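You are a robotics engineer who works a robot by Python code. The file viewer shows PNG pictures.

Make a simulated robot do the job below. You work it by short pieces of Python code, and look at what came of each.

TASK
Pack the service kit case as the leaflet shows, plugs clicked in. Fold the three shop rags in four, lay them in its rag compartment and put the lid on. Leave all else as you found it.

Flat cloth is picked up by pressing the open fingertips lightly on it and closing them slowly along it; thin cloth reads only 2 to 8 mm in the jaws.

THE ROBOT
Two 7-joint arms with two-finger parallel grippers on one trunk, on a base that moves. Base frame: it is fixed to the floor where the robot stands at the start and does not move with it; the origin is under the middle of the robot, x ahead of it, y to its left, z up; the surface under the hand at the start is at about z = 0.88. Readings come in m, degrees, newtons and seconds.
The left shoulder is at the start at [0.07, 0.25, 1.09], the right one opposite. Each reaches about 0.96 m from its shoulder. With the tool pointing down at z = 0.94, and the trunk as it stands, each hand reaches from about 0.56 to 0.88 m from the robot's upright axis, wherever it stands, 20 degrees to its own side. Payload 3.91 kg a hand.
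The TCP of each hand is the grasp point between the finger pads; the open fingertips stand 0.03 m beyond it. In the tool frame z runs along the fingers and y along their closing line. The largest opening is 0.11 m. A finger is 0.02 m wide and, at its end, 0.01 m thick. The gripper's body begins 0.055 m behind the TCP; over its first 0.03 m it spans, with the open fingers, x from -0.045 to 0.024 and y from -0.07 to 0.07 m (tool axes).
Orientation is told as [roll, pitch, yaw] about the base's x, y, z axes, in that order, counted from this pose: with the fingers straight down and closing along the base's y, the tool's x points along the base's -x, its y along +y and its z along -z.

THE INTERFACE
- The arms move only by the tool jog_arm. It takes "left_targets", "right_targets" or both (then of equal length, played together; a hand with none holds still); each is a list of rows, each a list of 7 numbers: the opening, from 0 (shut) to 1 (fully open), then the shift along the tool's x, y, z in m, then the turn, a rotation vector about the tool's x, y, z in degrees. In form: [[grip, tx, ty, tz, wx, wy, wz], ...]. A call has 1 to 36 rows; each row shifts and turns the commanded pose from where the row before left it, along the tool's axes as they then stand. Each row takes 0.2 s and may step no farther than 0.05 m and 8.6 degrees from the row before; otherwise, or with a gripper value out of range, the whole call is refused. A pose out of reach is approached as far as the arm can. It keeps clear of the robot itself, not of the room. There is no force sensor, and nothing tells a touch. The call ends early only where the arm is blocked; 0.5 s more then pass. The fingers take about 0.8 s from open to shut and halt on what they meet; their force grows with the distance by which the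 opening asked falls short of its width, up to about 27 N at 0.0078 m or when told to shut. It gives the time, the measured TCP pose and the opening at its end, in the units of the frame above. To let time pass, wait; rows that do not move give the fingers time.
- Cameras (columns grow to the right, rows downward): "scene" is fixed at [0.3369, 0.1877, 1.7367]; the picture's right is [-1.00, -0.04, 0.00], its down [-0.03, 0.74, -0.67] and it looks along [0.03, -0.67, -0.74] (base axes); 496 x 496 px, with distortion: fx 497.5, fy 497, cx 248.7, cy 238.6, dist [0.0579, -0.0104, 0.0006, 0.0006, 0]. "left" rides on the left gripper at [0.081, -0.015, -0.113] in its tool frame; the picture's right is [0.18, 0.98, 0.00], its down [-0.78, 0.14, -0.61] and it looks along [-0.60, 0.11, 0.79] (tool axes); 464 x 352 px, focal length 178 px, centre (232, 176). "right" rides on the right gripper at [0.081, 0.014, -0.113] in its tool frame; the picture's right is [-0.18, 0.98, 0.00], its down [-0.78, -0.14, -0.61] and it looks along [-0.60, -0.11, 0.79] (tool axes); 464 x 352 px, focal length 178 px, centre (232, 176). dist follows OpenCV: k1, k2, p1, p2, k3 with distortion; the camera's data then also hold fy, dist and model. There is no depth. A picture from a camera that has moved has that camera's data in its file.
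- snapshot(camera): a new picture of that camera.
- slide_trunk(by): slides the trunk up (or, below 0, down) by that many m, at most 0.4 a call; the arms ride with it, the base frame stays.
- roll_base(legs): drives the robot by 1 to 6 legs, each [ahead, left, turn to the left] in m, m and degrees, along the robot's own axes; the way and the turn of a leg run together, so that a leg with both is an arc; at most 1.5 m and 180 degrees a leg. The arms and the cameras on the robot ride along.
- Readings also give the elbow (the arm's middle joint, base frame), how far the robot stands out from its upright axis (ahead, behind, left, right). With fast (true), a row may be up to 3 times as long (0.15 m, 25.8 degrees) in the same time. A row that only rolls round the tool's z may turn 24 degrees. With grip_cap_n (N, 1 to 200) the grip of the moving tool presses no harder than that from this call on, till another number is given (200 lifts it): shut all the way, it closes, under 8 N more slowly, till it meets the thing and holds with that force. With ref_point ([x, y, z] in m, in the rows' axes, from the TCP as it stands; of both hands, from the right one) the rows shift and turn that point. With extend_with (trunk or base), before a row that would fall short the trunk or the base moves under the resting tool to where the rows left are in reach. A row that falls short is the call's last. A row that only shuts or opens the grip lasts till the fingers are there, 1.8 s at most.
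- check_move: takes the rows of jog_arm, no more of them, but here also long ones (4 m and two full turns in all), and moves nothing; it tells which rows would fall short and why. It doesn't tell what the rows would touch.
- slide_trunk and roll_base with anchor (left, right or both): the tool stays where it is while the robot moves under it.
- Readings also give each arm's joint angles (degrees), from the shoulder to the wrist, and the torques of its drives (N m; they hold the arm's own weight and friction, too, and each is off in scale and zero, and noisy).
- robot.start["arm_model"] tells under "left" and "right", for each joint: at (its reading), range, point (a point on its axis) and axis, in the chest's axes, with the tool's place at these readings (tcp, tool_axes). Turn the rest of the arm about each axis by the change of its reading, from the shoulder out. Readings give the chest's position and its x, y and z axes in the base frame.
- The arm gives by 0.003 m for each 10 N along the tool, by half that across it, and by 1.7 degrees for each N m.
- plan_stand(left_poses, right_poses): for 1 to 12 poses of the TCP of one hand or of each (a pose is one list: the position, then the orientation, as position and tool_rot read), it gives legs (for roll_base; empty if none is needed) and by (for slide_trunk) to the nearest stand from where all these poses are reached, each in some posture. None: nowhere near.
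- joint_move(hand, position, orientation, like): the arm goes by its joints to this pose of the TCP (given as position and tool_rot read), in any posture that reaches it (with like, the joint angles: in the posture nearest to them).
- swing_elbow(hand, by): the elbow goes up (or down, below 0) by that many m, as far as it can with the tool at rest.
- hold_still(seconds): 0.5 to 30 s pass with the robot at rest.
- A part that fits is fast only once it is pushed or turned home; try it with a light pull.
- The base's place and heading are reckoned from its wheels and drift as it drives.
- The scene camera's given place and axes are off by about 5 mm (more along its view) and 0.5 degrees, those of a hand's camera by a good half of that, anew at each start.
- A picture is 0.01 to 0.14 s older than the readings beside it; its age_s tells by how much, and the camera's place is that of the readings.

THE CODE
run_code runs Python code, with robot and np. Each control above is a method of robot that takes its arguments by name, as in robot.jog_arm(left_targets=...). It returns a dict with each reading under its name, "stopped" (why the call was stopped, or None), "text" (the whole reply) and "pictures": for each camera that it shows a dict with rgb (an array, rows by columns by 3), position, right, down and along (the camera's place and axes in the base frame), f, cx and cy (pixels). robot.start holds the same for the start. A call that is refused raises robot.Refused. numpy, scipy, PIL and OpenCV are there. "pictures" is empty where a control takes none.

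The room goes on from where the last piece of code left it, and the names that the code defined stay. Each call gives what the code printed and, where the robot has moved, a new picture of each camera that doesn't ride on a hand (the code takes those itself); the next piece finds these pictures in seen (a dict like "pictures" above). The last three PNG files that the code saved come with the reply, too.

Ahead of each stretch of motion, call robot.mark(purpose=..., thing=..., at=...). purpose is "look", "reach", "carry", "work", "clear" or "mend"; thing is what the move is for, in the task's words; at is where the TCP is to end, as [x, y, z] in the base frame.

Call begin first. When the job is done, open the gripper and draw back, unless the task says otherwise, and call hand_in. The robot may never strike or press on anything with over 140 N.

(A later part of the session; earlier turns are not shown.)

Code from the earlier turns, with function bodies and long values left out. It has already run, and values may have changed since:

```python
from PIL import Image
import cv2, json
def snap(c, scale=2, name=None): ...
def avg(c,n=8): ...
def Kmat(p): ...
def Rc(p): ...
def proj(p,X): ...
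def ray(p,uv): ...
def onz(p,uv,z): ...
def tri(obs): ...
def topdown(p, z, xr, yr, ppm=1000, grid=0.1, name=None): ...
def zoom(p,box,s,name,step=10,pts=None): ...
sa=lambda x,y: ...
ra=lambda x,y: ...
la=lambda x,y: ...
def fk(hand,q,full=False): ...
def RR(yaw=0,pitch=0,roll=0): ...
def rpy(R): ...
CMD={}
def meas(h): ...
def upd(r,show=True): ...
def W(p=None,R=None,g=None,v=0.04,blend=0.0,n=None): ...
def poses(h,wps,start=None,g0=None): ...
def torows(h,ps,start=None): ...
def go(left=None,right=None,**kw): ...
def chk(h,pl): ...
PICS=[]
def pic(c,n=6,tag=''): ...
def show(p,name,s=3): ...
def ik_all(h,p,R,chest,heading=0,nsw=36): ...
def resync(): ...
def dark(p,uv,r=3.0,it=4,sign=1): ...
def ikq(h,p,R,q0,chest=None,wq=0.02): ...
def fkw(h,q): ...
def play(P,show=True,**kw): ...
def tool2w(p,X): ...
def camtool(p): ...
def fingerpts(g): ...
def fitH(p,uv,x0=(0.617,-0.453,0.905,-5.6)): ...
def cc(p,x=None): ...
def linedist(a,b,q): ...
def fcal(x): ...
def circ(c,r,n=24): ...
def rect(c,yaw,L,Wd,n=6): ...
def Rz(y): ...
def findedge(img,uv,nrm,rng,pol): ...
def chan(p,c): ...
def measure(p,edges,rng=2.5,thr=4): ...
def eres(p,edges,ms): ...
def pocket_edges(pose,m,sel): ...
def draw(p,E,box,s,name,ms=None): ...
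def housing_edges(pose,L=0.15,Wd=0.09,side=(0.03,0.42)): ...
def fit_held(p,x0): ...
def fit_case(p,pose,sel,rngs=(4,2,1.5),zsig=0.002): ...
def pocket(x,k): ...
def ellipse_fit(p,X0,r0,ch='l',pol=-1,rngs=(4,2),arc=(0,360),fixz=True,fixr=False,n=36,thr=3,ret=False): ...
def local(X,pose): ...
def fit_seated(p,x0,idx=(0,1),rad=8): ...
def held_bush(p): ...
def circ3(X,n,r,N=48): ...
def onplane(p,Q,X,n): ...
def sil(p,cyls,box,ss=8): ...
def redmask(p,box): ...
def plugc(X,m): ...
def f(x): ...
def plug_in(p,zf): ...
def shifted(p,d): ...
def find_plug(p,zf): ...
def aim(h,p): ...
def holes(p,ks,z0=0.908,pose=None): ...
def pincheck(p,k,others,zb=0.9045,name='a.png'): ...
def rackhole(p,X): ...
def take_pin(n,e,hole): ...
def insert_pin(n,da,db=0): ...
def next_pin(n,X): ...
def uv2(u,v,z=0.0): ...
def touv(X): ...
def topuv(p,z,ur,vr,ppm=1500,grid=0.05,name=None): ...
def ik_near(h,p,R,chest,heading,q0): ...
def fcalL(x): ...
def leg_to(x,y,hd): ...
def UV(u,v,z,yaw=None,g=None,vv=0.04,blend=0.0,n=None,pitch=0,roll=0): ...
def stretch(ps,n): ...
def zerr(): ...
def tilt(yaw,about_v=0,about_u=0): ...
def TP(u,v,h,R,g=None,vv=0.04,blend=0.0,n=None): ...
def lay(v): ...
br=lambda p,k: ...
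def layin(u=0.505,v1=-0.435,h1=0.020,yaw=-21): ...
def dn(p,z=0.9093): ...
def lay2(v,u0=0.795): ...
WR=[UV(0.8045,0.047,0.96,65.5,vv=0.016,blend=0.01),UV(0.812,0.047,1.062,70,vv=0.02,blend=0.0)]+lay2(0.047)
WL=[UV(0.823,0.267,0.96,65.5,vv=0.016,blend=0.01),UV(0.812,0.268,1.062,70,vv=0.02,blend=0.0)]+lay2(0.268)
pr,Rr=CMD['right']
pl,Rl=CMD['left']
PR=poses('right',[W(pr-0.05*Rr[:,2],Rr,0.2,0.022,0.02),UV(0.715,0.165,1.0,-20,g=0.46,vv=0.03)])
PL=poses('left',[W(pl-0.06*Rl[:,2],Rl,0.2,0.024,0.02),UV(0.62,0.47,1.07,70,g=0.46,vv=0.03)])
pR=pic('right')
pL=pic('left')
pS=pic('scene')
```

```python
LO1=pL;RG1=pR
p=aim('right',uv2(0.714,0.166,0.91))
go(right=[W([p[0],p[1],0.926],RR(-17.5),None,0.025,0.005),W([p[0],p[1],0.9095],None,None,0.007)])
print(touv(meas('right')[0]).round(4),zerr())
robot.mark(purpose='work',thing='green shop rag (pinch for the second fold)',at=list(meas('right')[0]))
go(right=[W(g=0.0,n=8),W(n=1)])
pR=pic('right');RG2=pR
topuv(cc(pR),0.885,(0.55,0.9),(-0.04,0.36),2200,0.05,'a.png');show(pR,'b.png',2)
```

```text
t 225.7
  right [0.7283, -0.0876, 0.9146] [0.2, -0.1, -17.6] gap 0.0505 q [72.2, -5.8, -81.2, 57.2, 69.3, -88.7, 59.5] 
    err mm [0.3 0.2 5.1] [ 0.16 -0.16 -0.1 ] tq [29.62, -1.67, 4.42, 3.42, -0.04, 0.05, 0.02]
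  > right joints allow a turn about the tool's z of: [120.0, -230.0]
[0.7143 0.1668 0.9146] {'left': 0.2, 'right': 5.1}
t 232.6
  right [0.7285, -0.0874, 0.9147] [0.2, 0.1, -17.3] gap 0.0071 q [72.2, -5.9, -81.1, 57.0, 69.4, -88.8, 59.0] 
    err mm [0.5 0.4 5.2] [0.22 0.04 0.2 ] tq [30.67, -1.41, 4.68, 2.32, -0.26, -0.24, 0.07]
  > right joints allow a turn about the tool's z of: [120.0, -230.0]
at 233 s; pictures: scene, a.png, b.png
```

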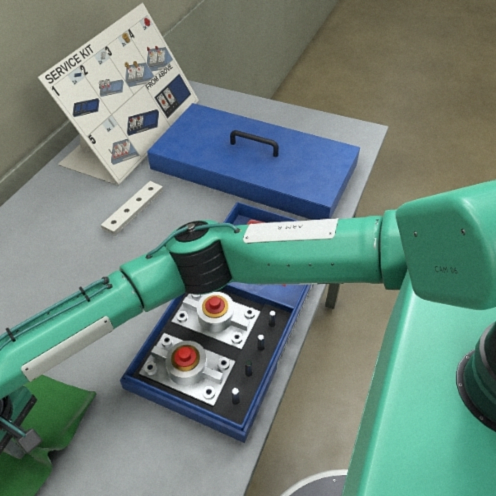

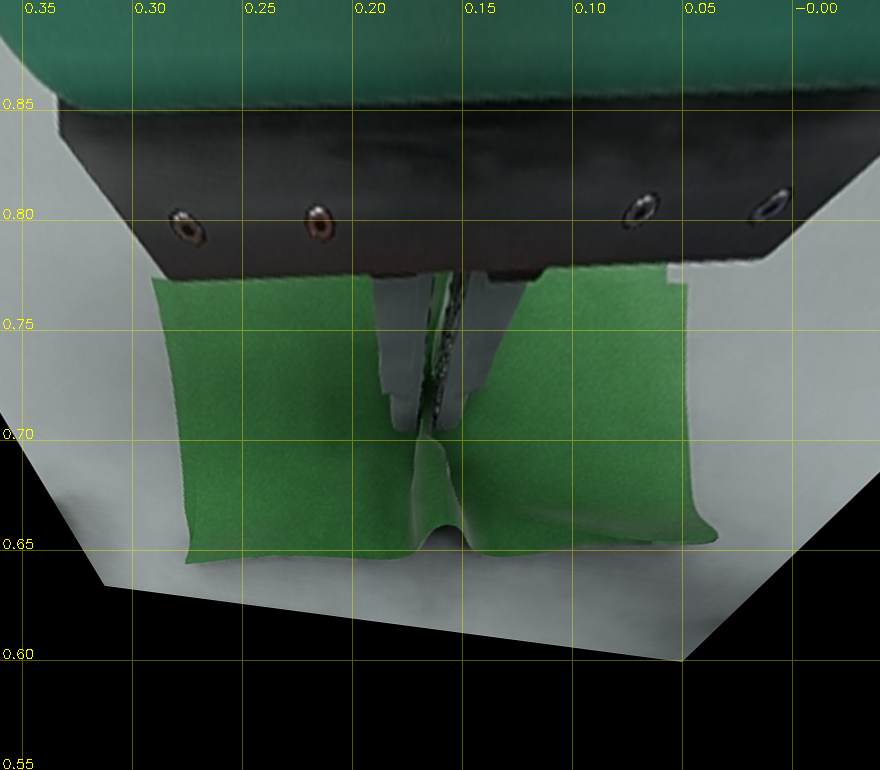

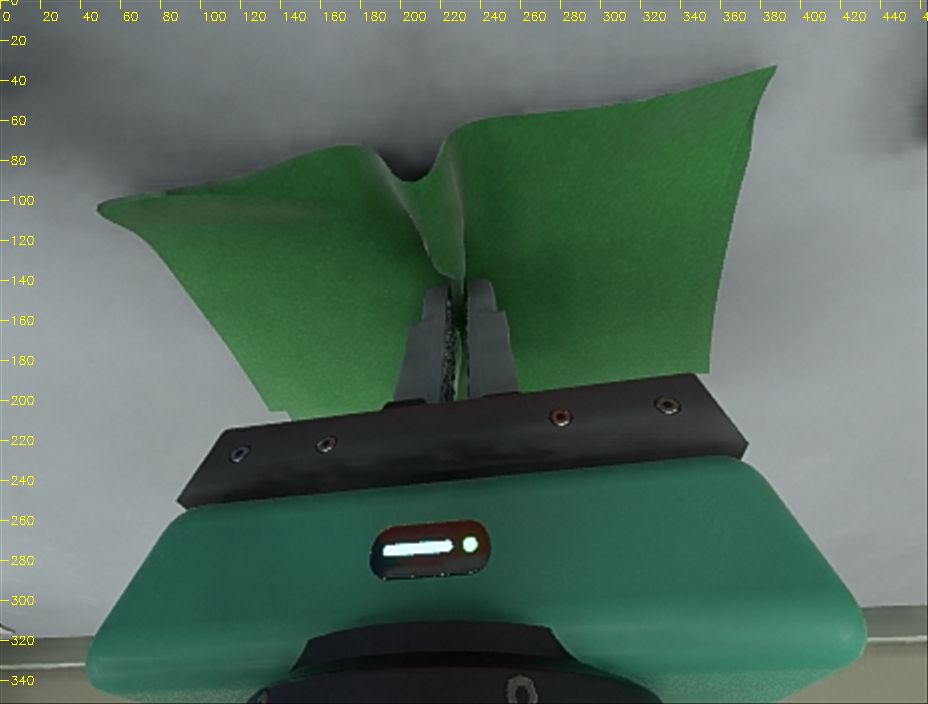

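```python
robot.mark(purpose='work',thing='green shop rag (second fold: lift by its middle)',at=list(uv2(0.70,0.15,1.10)))
go(right=[UV(0.714,0.166,0.96,-17.5,vv=0.014,blend=0.01),UV(0.712,0.164,1.04,-18,vv=0.02,blend=0.01),UV(0.69,0.14,1.10,-19,vv=0.025)])
pR=pic('right');pS=pic('scene')
show(pR,'a.png',2);zoom(pS,(0,300,160,496),5,'c.png')
```

```text
t 235.3
  right [0.6965, -0.1042, 1.1016] [-0.1, 0.0, -18.8] gap 0.0031 q [85.7, 0.0, -74.6, 71.2, 80.6, -102.9, 68.4] 
    err mm [0.2 0.2 1.6] [-0.09  0.03  0.2 ] tq [37.25, -1.26, 8.17, 2.77, -0.05, -0.29, 0.03]
  > right joints allow a turn about the tool's z of: [100.0, -240.0]
at 236 s; pictures: scene, a.png, c.png
```

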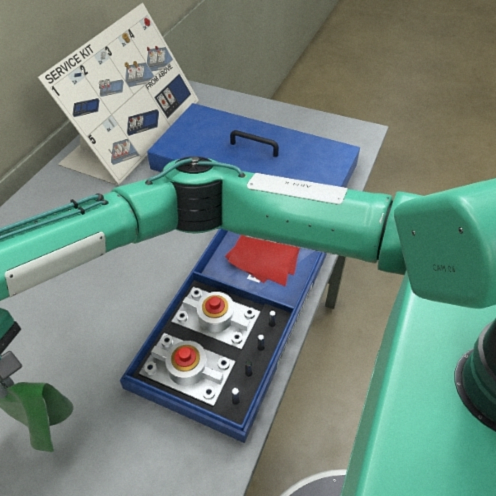

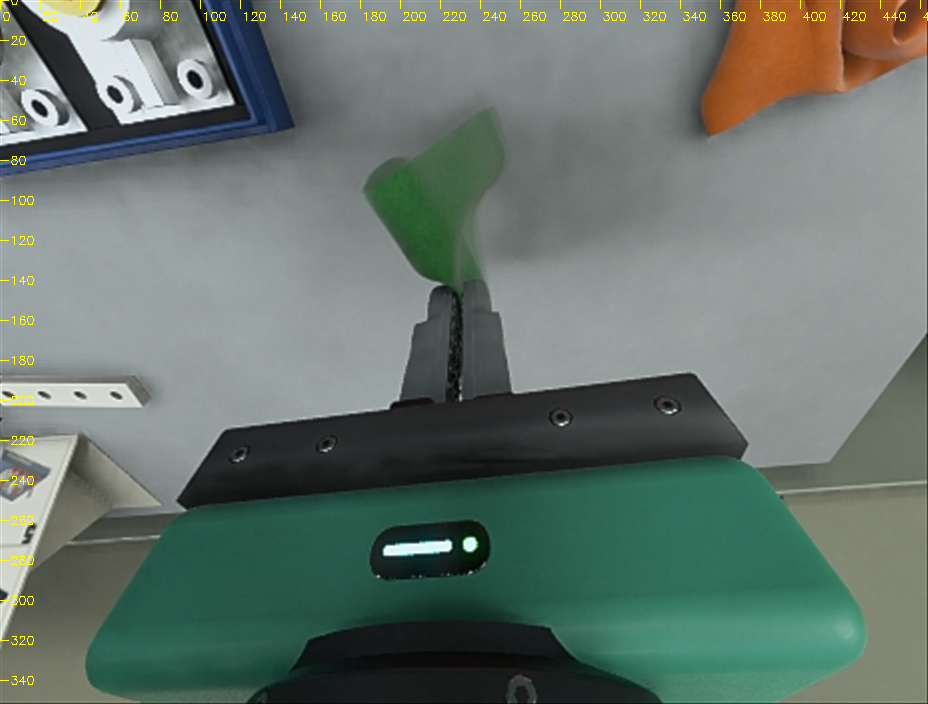

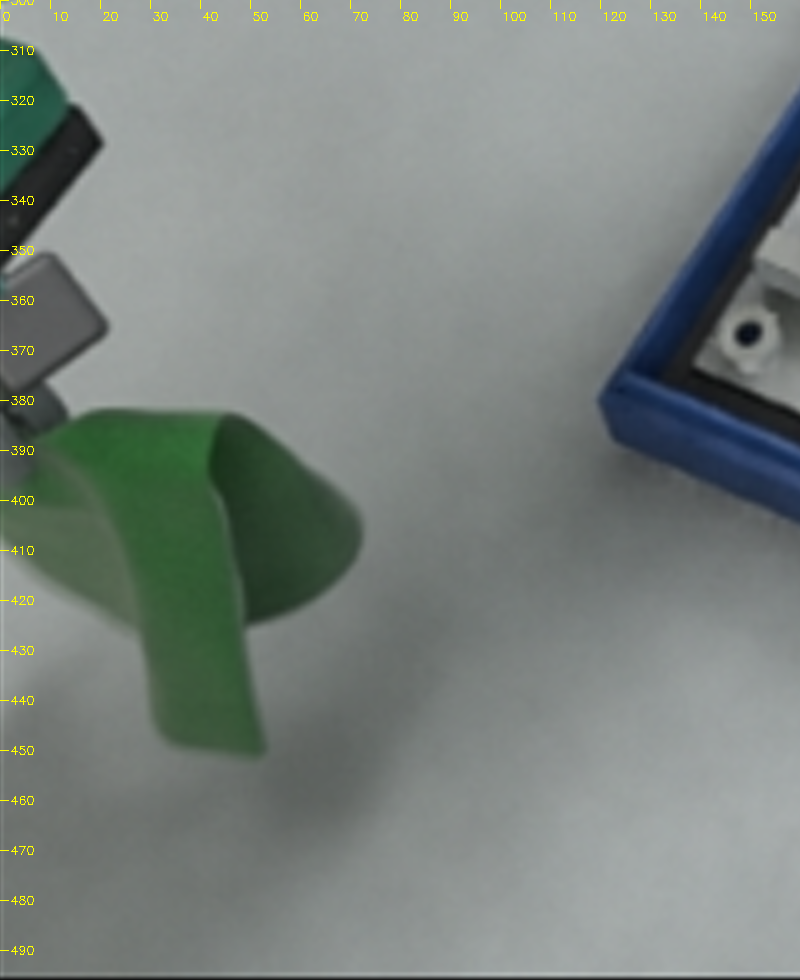

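```python
def layin2(u=0.495,v1=-0.42,h1=0.030,yaw=-21,dh=0.004):
    return [TP(u+0.05,-0.03,0.215,tilt(yaw,0,3),vv=0.04,blend=0.04),TP(u,-0.205,0.205,tilt(yaw,0,12),vv=0.035,blend=0.03),
     TP(u,-0.268,0.118+dh,tilt(yaw,0,20),vv=0.02,blend=0.0),TP(u,-0.330,0.070+dh,tilt(yaw,0,22),vv=0.018,blend=0.02),TP(u,v1+0.025,h1+0.008,tilt(yaw,0,22),vv=0.018,blend=0.01),TP(u,v1,h1,tilt(yaw,0,22),vv=0.014)]
wp=layin2()
robot.mark(purpose='carry',thing='green shop rag to the rag compartment',at=list(wp[-1]['p']))
go(right=wp[:3])
pR=pic('right');pS=pic('scene')
show(pR,'a.png',2);zoom(pS,(160,130,380,350),4.5,'c.png')
```

```text
t 241.0
  right [0.3692, -0.431, 1.0333] [19.8, 0.4, -20.9] gap 0.0031 q [66.8, 79.8, -69.2, 128.3, 99.1, -76.2, 47.2] 
    err mm [-0.8 -0.2  0.3] [-0.16  0.12  0.04] tq [16.7, 7.2, 7.95, 1.45, 0.21, 0.14, -0.03]
  > right joints allow a turn about the tool's z of: [120.0, -220.0]
at 241 s; pictures: scene, a.png, c.png
```

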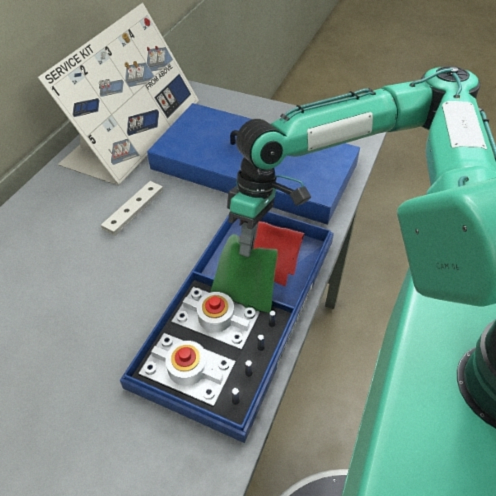

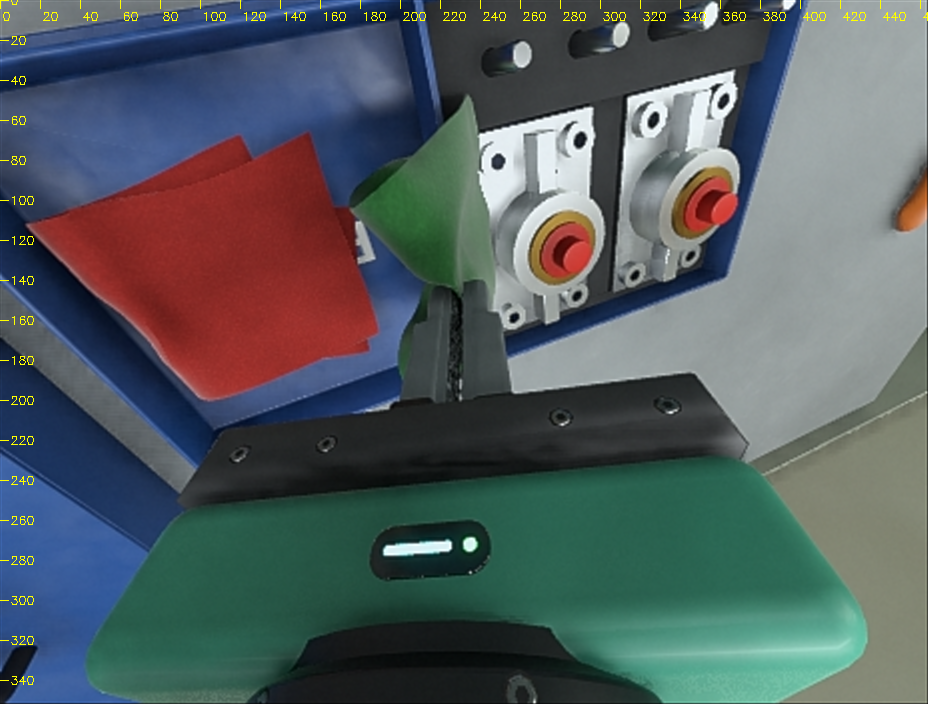

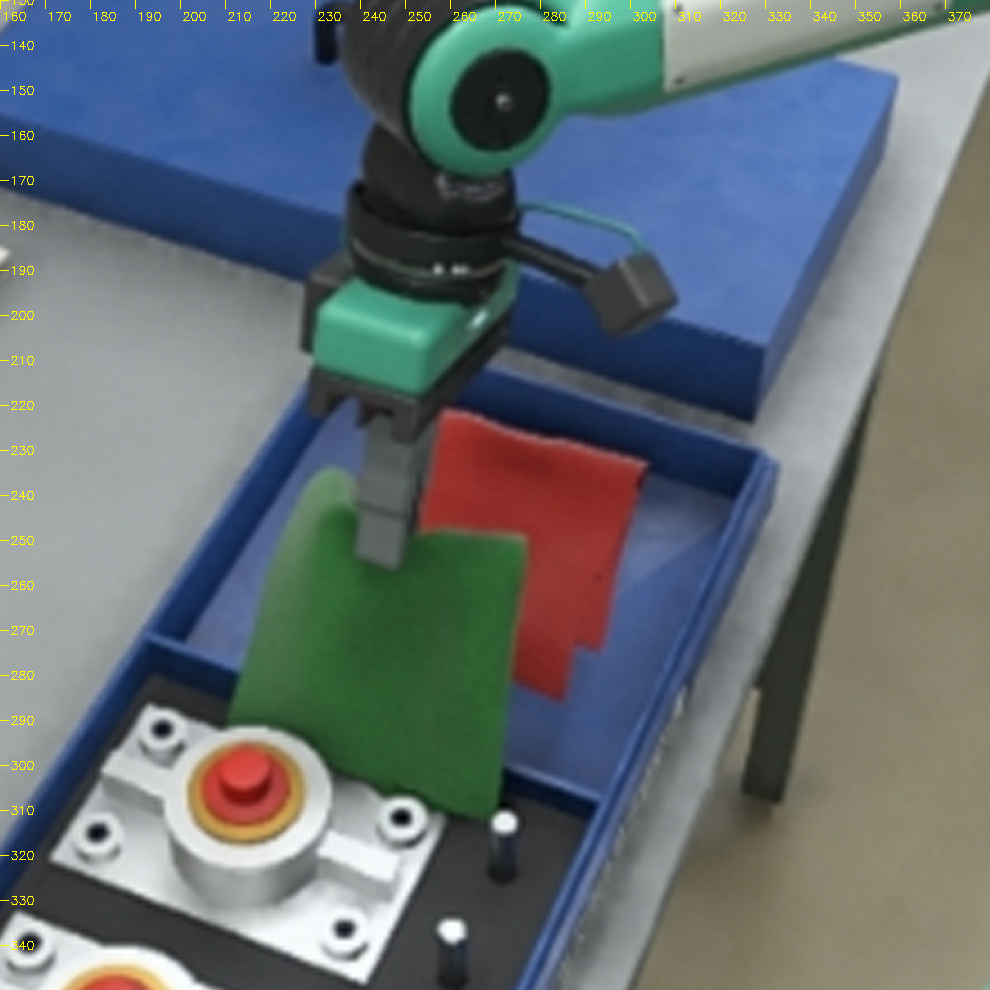

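```python
wp=layin2(0.495,-0.410,0.028)
go(right=wp[3:])
pR=pic('right');pS=pic('scene')
show(pR,'a.png',2);zoom(pS,(160,130,380,350),4.5,'c.png');topuv(cc(pR),0.895,(0.36,0.62),(-0.48,-0.23),3500,0.02,'b.png')
```

```text
t 243.8
  right [0.3193, -0.5647, 0.9383] [22.2, 0.4, -21.2] gap 0.0031 q [55.1, 90.3, -74.5, 112.3, 105.0, -64.5, 16.1] 
    err mm [-1.8  0.4 -0.3] [ 0.2  -0.05 -0.27] tq [13.06, 13.06, 8.68, 2.28, 0.35, -0.05, 0.06]
  > right joints allow a turn about the tool's z of: [150.0, -180.0]
at 244 s; pictures: scene, a.png, c.png, b.png
```

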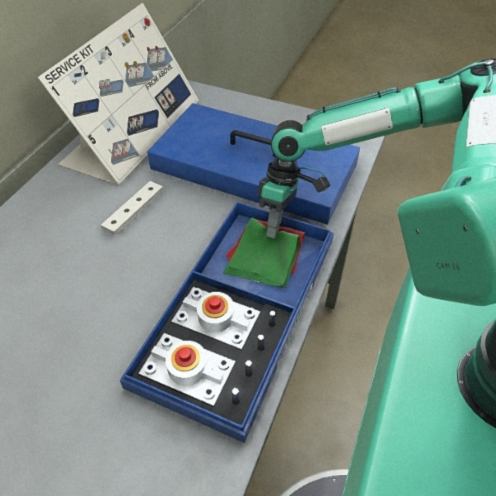

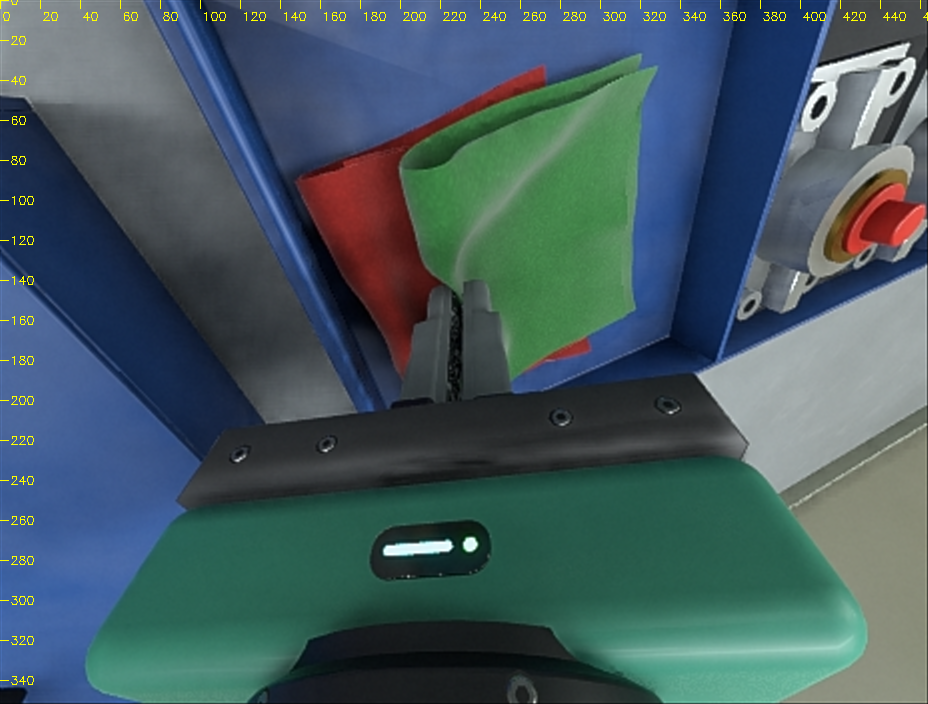

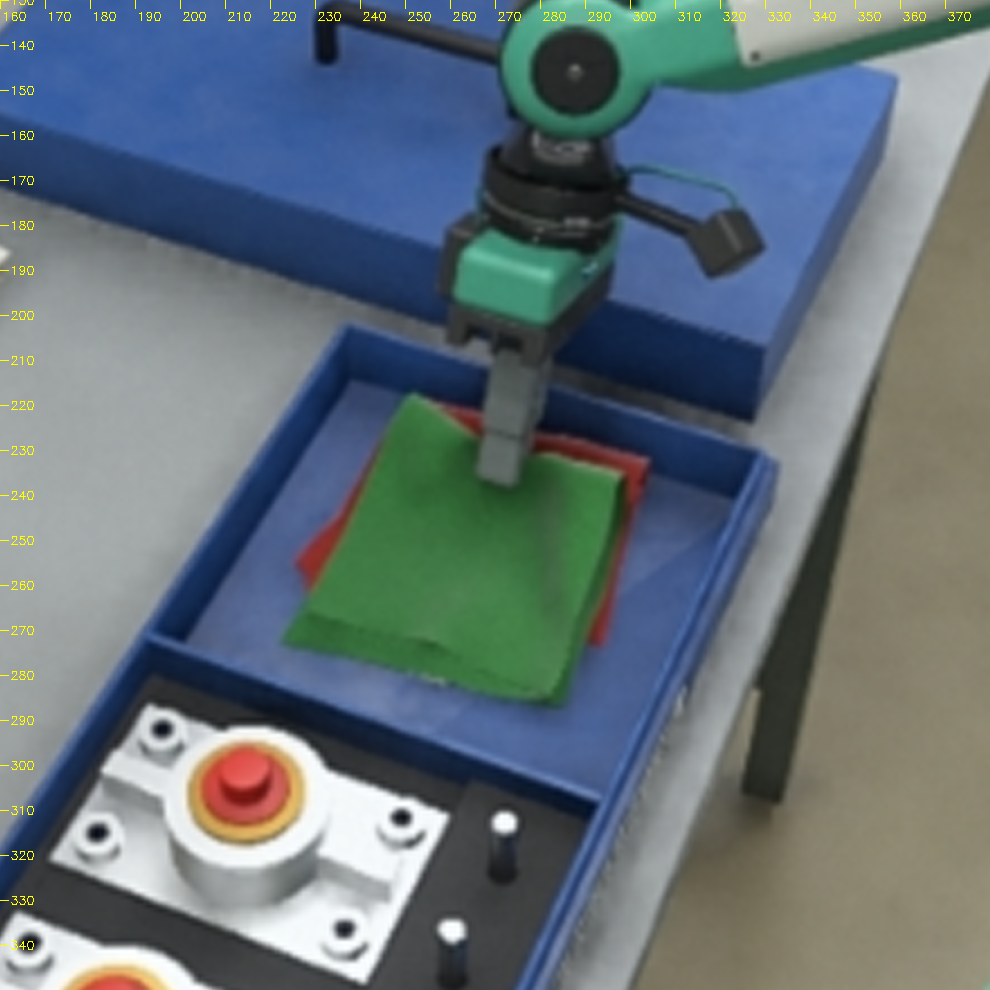

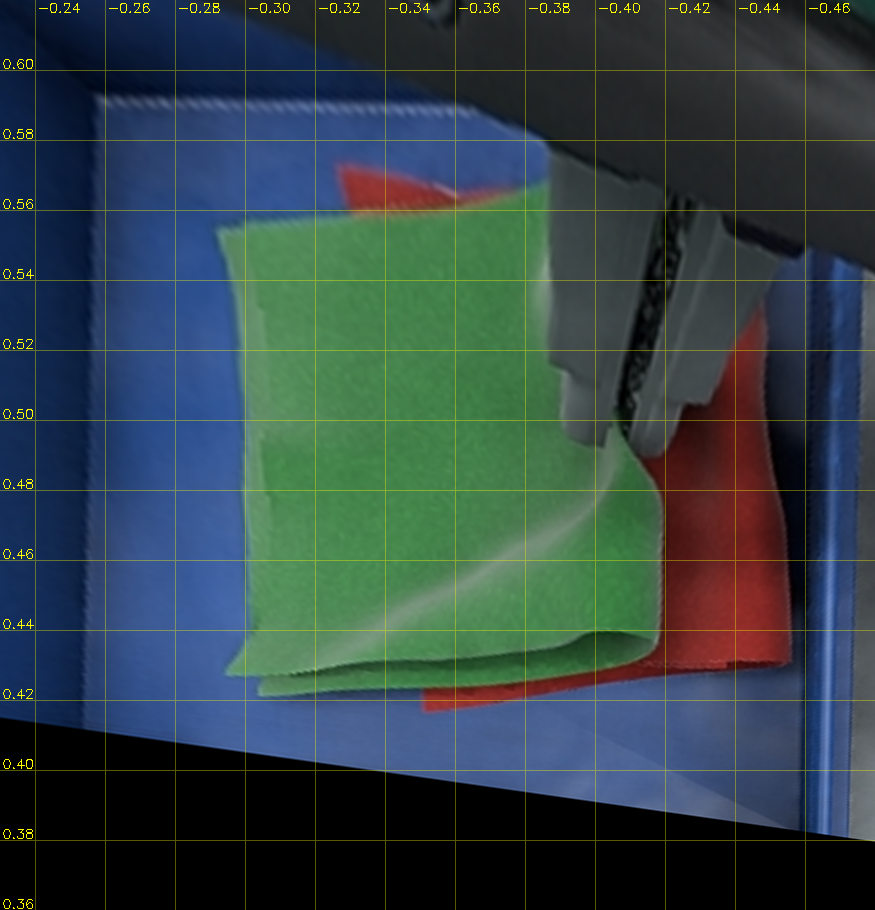

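```python
p0,R0=CMD['right']
robot.mark(purpose='clear',thing='green shop rag',at=list(uv2(0.53,-0.36,1.06)))
go(right=[W(g=0.2,n=2),W(p0-0.045*R0[:,2],R0,0.2,0.022,0.02),UV(0.53,-0.36,1.06,-8,g=0.3,vv=0.04,roll=8)])
pR=pic('right');pS=pic('scene');pL=pic('left',12);LO1=pL
show(pR,'a.png',2);zoom(pS,(160,130,380,350),4.5,'c.png');zoom(pL,(190,0,330,140),7,'b.png')
```

```text
t 246.9
  right [0.3753, -0.5188, 1.0594] [8.1, 0.1, -8.2] gap 0.0325 q [66.5, 78.6, -62.1, 118.9, 95.5, -92.6, 28.0] 
    err mm [ 0.4  0.8 -0.6] [ 0.11  0.08 -0.2 ] tq [16.67, 7.85, 8.43, 0.66, 0.14, 0.09, -0.06]
  > right joints allow a turn about the tool's z of: [140.0, -200.0]
at 247 s; pictures: scene, a.png, c.png, b.png
```

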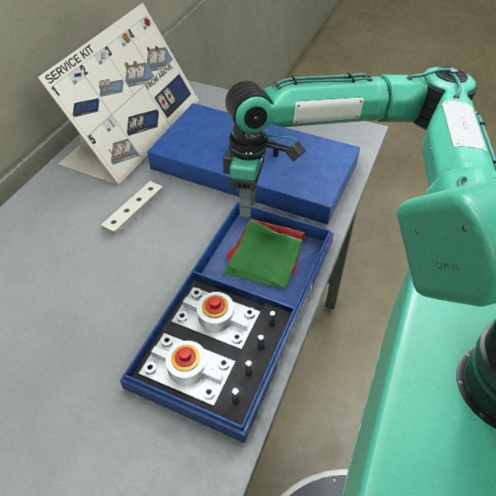

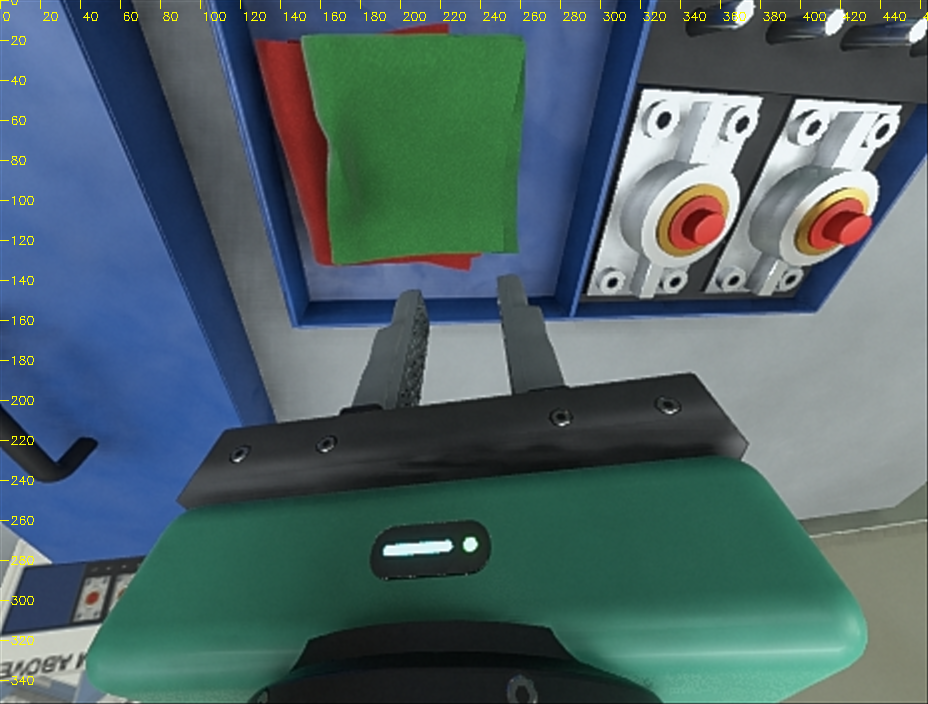

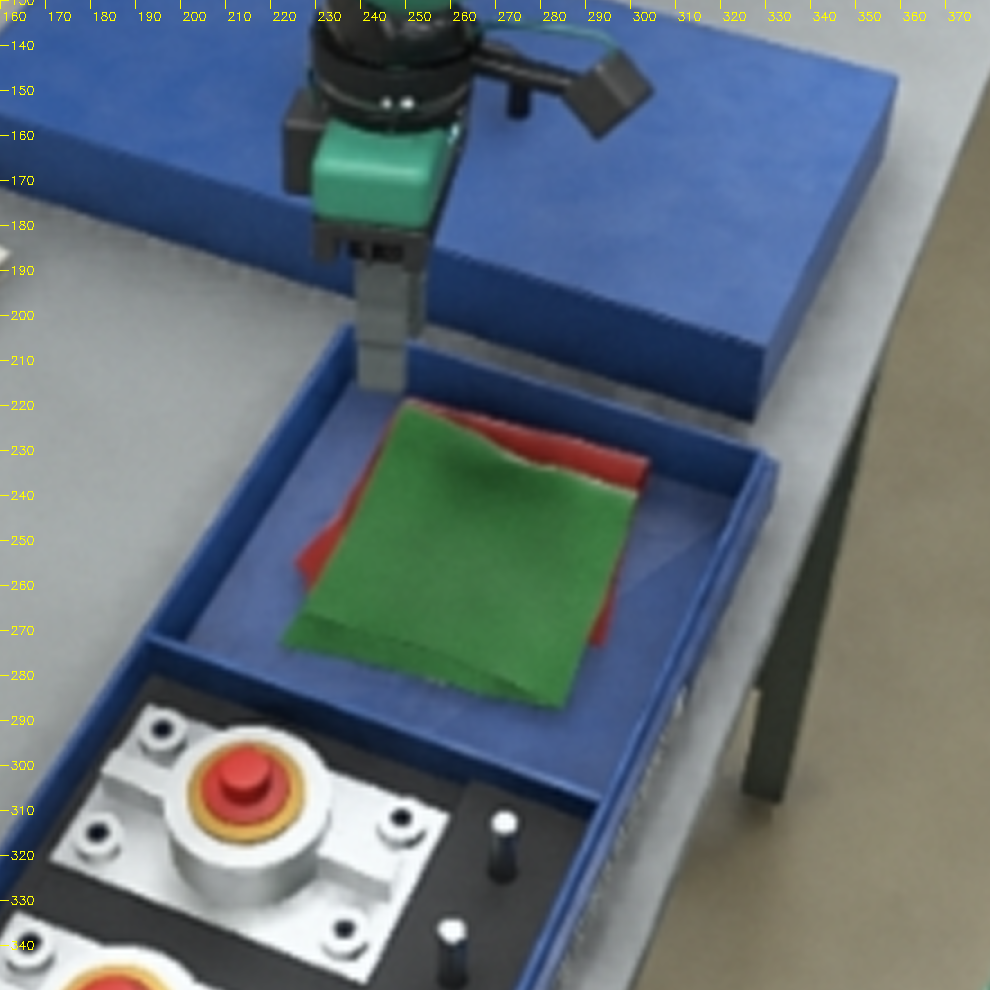

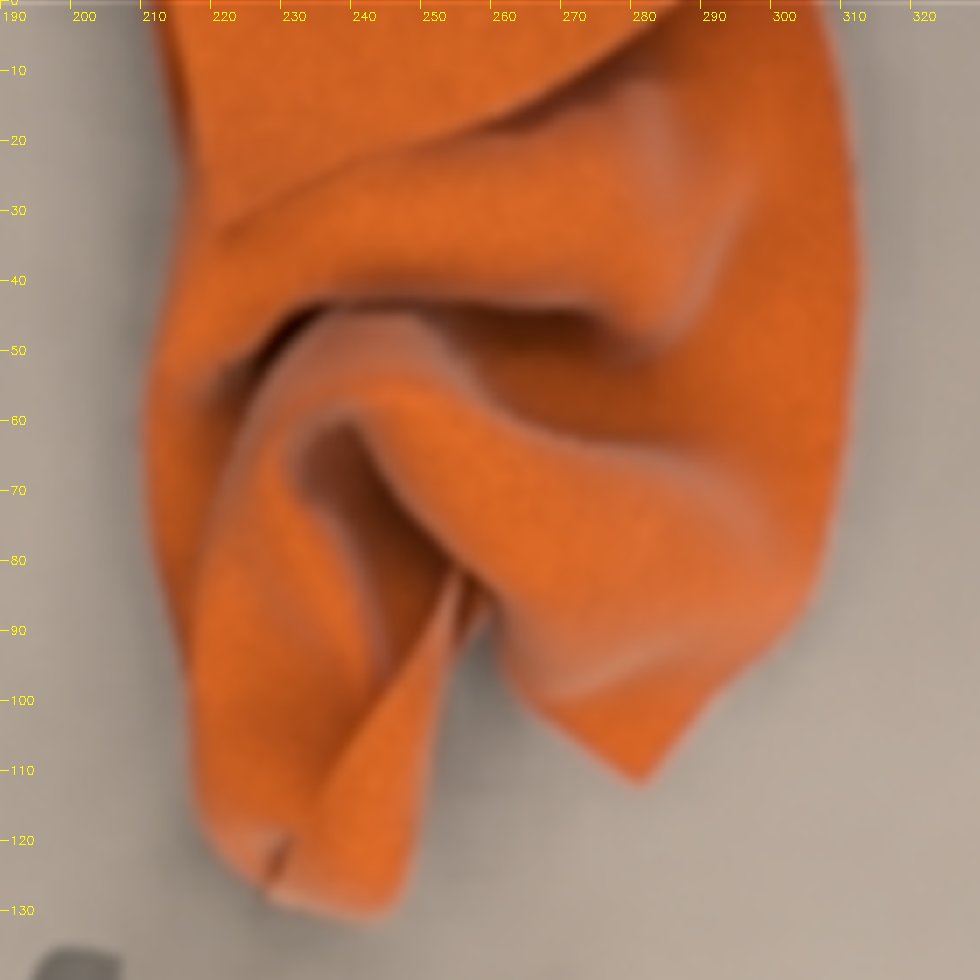

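```python
def omask(p):
    a=p['rgb'].astype(float);r,g,b=a[...,0],a[...,1],a[...,2]
    return (r>1.45*g)&(g>1.35*b)&(r>70)&(g>0.33*r)
cand=[]
for i,p in enumerate(PICS):
    if p['cam']=='scene': continue
    c=proj(cc(p),uv2(0.6,0.43,0.9))
    if not np.all(np.isfinite(c)) or not(0<c[0]<464 and 0<c[1]<352): continue
    m=omask(p);cand.append((i,p['cam'],int(m.sum()),touv(p['position']).round(2),c.round()))
last=None
for c in cand:
    if c[2]>400 and (last is None or np.linalg.norm(c[3]-last)>0.01): print(c);last=c[3]
```

```text
(0, 'left', 1666, array([0.42, 0.06, 1.15]), array([332., 225.]))
(2, 'left', 8070, array([0.42, 0.27, 1.23]), array([312.,  84.]))
(4, 'left', 5127, array([0.28, 0.55, 1.17]), array([160., 156.]))
(5, 'left', 6430, array([0.36, 0.28, 1.32]), array([281., 108.]))
(94, 'left', 5210, array([0.52, 0.46, 1.32]), array([233.,  17.]))
(96, 'left', 3686, array([0.52, 0.19, 1.12]), array([165., 194.]))
(98, 'left', 2796, array([0.52, 0.19, 1.03]), array([144., 248.]))
(102, 'left', 4947, array([0.51, 0.2 , 1.18]), array([167., 172.]))
(105, 'left', 584, array([0.72, 0.2 , 1.02]), array([243., 234.]))
(108, 'left', 6765, array([0.61, 0.3 , 1.19]), array([247., 132.]))
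(109, 'right', 5685, array([0.51, 0.09, 1.17]), array([402., 158.]))
(112, 'left', 4666, array([0.8 , 0.26, 1.17]), array([322., 171.]))
(117, 'right', 9375, array([0.51, 0.19, 1.21]), array([398.,  74.]))
(118, 'left', 4659, array([0.8 , 0.26, 1.17]), array([322., 171.]))
(128, 'left', 2943, array([0.83, 0.19, 1.1 ]), array([342., 222.]))
(131, 'left', 3362, array([0.83, 0.18, 1.03]), array([373., 263.]))
(133, 'left', 2832, array([0.82, 0.19, 1.17]), array([315., 199.]))
(139, 'left', 10723, array([0.63, 0.39, 1.18]), array([251.,  78.]))
at 247 s; pictures: none, as the robot has not moved
```

```python
def virt(p,C,half=0.13,n=600,up=None):
    """re-project picture onto a virtual camera that looks straight at point C"""
    q=cc(p);z=C-q['position'];D=np.linalg.norm(z);z/=D
    upv=uv2(1,0,0) if up is None else up
    x=np.cross(z,upv);x/=np.linalg.norm(x);y=np.cross(z,x)
    s=np.linspace(-half,half,n);X=C+s[None,:,None]*x+s[:,None,None]*y
    m=proj(q,X).astype(np.float32)
    im=cv2.remap(q['rgb'],m[...,0],m[...,1],cv2.INTER_CUBIC)
    v=dict(rgb=im,position=q['position'],right=x,down=y,along=z,f=D*(n-1)/(2*half),cx=(n-1)/2,cy=(n-1)/2)
    return v
def grid(im,step=50):
    im=im.copy()
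    for a in range(0,im.shape[1],step): cv2.line(im,(a,0),(a,6),(255,255,0),1);cv2.putText(im,str(a),(a+2,16),0,0.35,(255,255,0),1)
    for a in range(0,im.shape[0],step): cv2.line(im,(0,a),(6,a),(255,255,0),1);cv2.putText(im,str(a),(8,a+4),0,0.35,(255,255,0),1)
    return im
C0=uv2(0.6,0.425,0.9)
VV={i:virt(PICS[i],C0) for i in(2,4,94,108,109,117,112,139)}
Image.fromarray(np.vstack([np.hstack([grid(VV[2]['rgb']),grid(VV[4]['rgb'])]),np.hstack([grid(VV[94]['rgb']),grid(VV[108]['rgb'])])])).save('a.png')
Image.fromarray(np.vstack([np.hstack([grid(VV[109]['rgb']),grid(VV[117]['rgb'])]),np.hstack([grid(VV[112]['rgb']),grid(VV[139]['rgb'])])])).save('b.png')
```

```text
at 247 s; pictures: a.png, b.png
```

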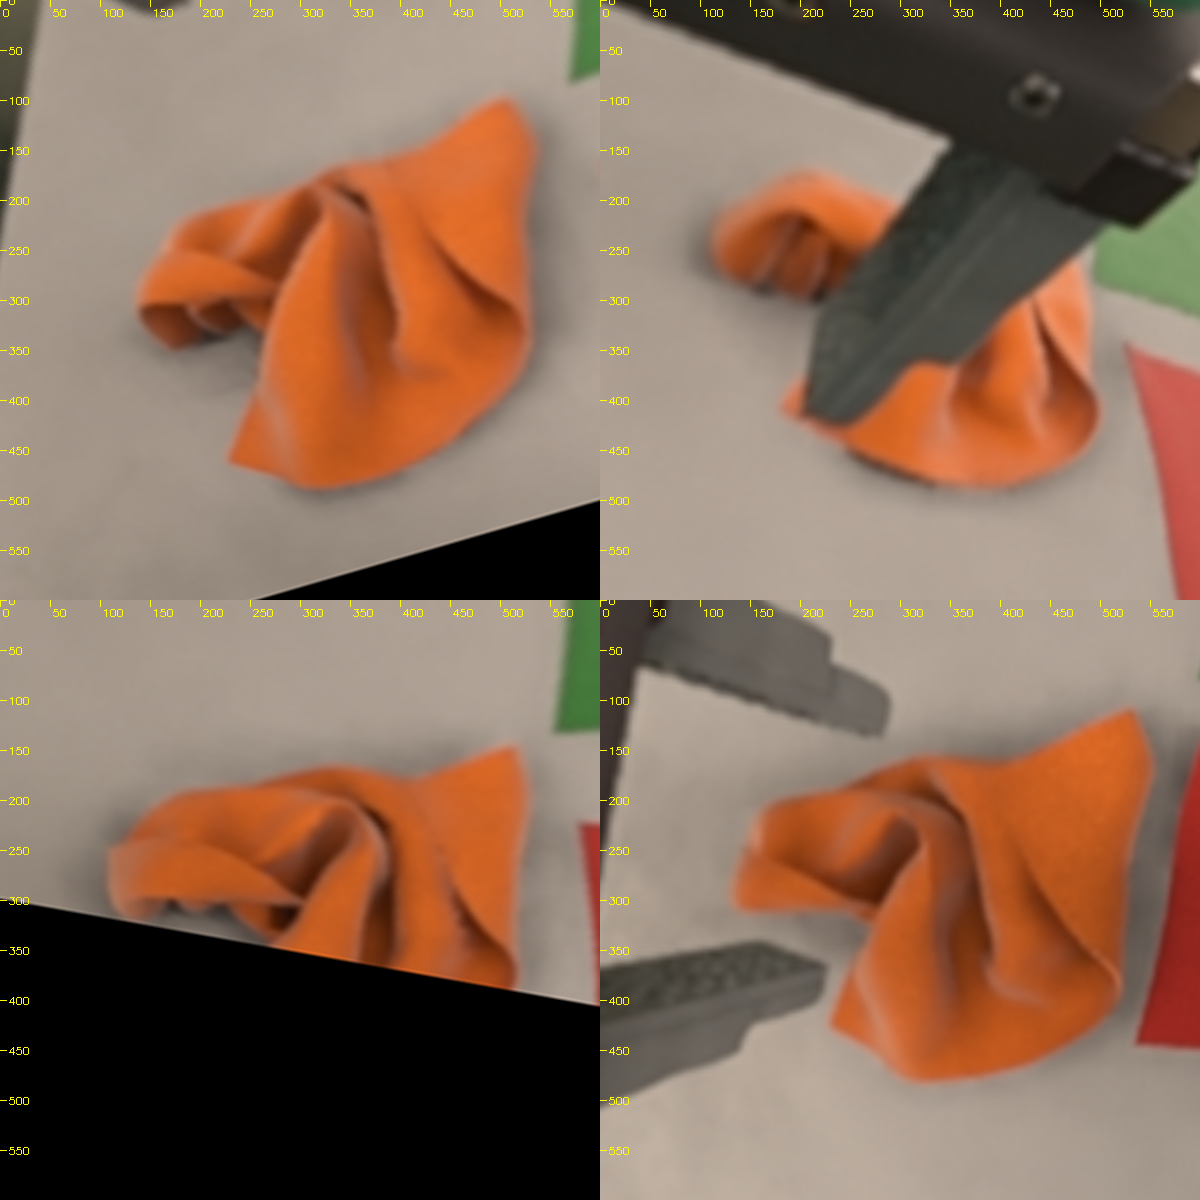

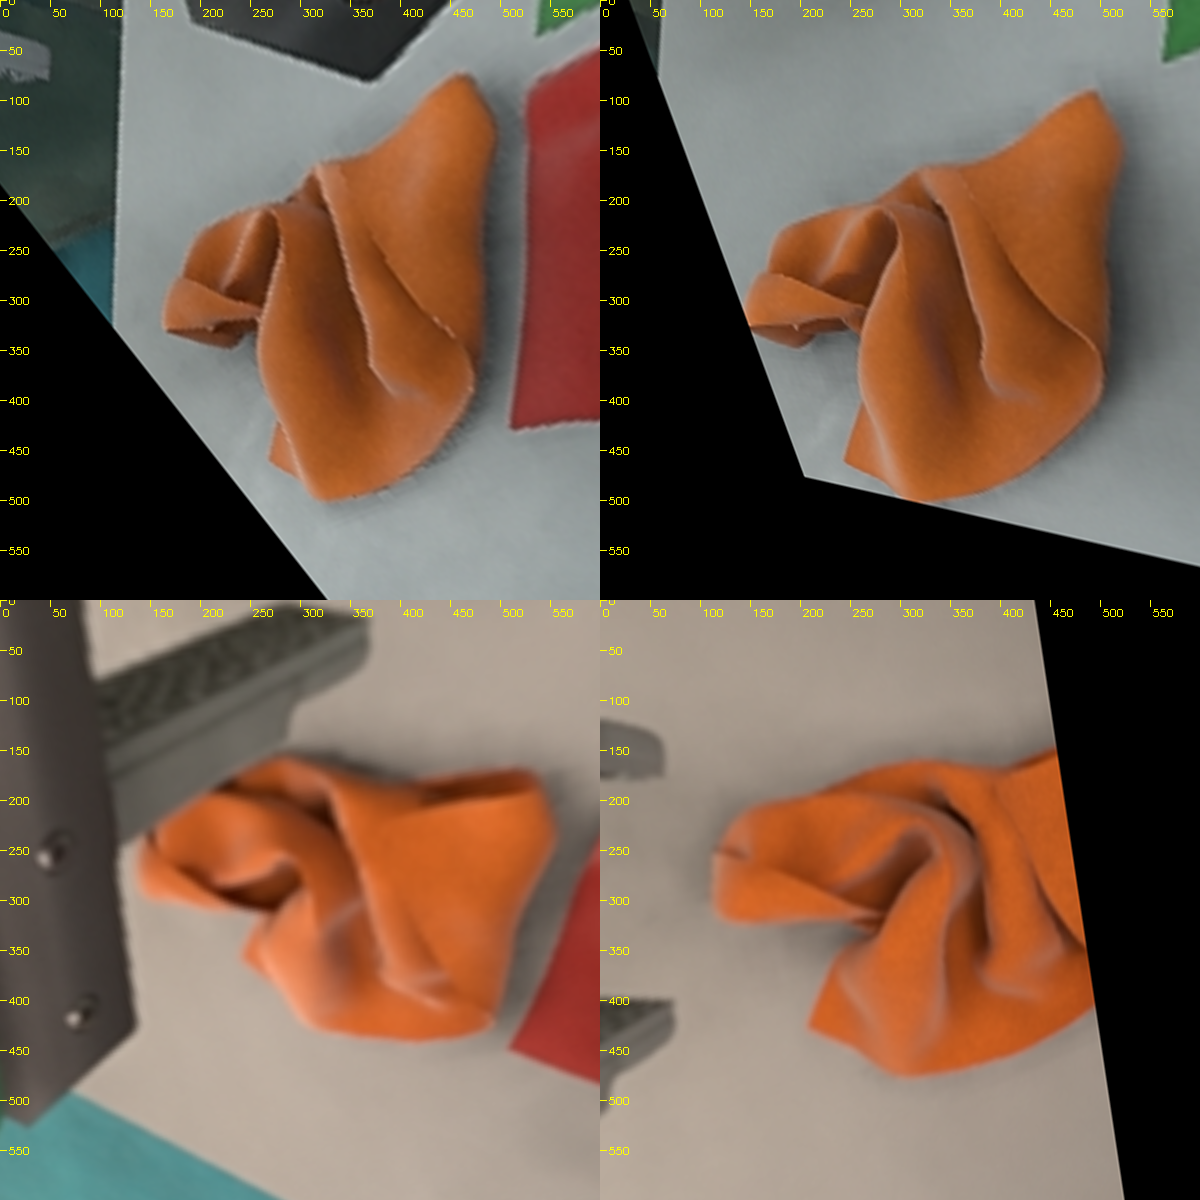

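```python
X,e=tri([(VV[139],(208,427)),(VV[2],(228,462)),(VV[117],(245,461)),(VV[108],(230,424)),(VV[109],(268,461))]);print('K1',touv(X).round(4),e)
X,e=tri([(VV[139],(128,255)),(VV[2],(185,253)),(VV[117],(178,275)),(VV[108],(146,247)),(VV[109],(180,279))]);print('K4?',touv(X).round(4),e)
X,e=tri([(VV[139],(300,474)),(VV[2],(305,487)),(VV[117],(315,500)),(VV[108],(315,480)),(VV[109],(325,500))]);print('near edge',touv(X).round(4),e)
topuv(cc(PICS[139]),0.884,(0.48,0.66),(0.36,0.56),4500,0.02,'a.png');topuv(cc(PICS[2]),0.884,(0.48,0.66),(0.36,0.56),4500,0.02,'b.png')
Image.fromarray(np.hstack([grid(virt(PICS[i],uv2(0.55,0.45,0.89),0.06)['rgb']) for i in(4,112)])).save('c.png')
```

```text
K1 [0.5354 0.4704 0.8814] [0.0013, 0.0031, 0.0023, 0.0025, 0.0026]
K4? [0.6205 0.4849 0.9205] [0.0083, 0.0126, 0.0059, 0.0048, 0.0044]
near edge [0.5167 0.4253 0.888 ] [0.001, 0.0043, 0.0017, 0.0026, 0.0026]
at 247 s; pictures: a.png, b.png, c.png
```

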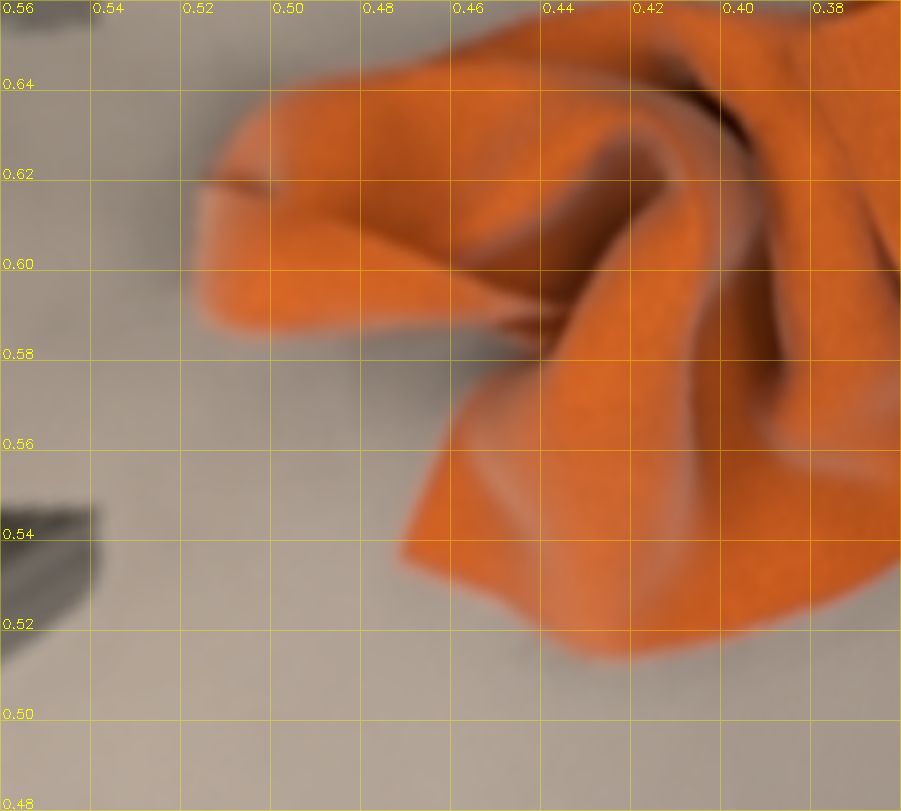

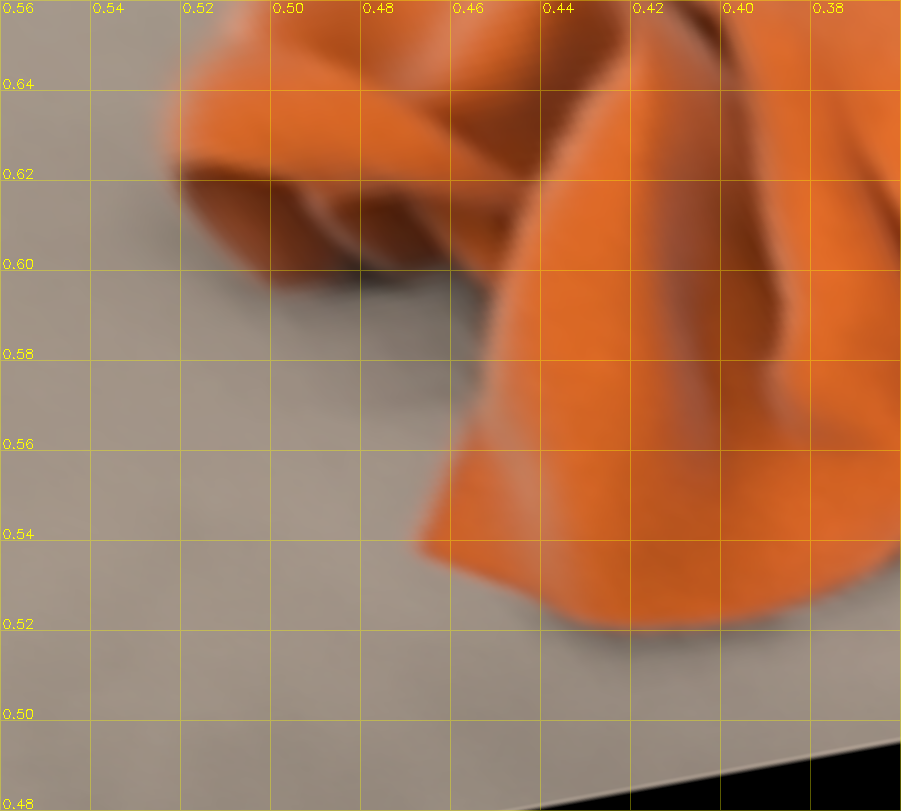

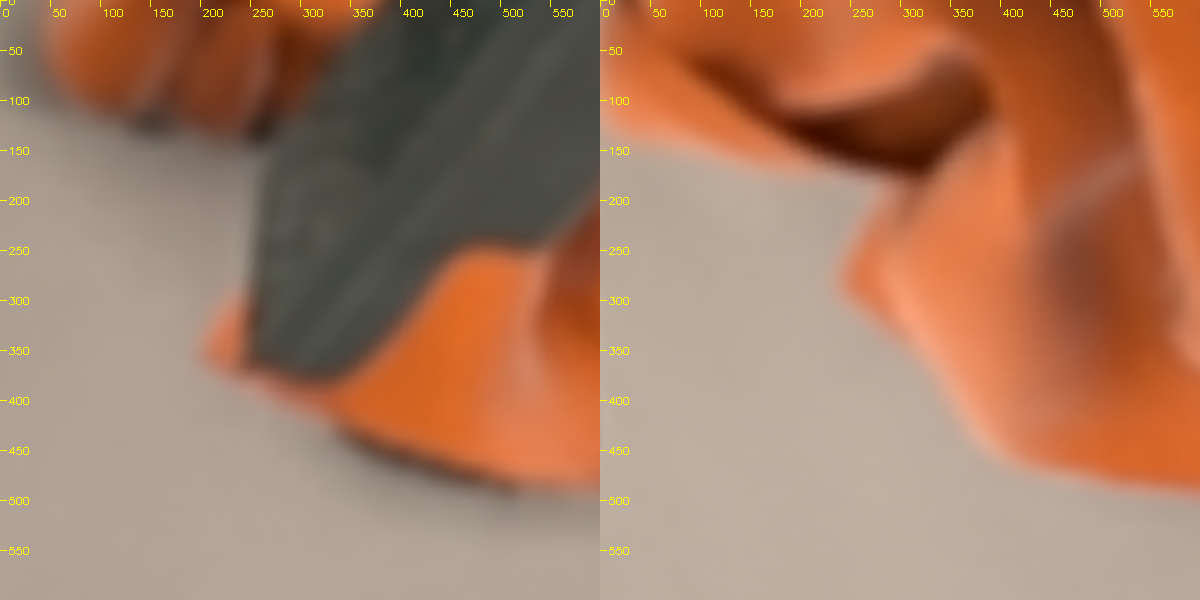

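```python
K1=np.array([0.536,0.470]);bis=np.array([0.37,-0.93]);c=K1+0.024*bis
r=chk('left',[(uv2(*c,0.98),RR(2)),(uv2(*c,0.909),RR(2)),(uv2(0.55,0.42,1.1),RR(20)),(uv2(0.60,0.22,1.30),RR(70))])
robot.mark(purpose='reach',thing='orange shop rag (free corner)',at=list(uv2(*c,0.913)))
go(left=[UV(c[0]+0.01,c[1]+0.003,1.0,12,g=0.31,vv=0.03,blend=0.02),UV(*c,0.965,2,g=0.31,vv=0.025)])
pL=pic('left');LO2=pL
topuv(cc(pL),0.884,(0.48,0.66),(0.36,0.56),4500,0.02,'a.png');show(pL,'b.png',2.5)
```

```text
every row is in reach
t 250.0
  left [0.6641, 0.2337, 0.9651] [0.2, 0.0, 1.9] gap 0.0338 q [81.4, 76.4, -92.8, 116.8, -97.2, 80.9, -117.2] 
    err mm [-1.  -0.6  0.1] [ 0.2   0.01 -0.1 ] tq [15.16, 1.78, 14.52, 1.39, 0.17, 0.62, -0.32]
  > left joints allow a turn about the tool's z of: [50.0, -290.0]
at 250 s; pictures: scene, a.png, b.png
```

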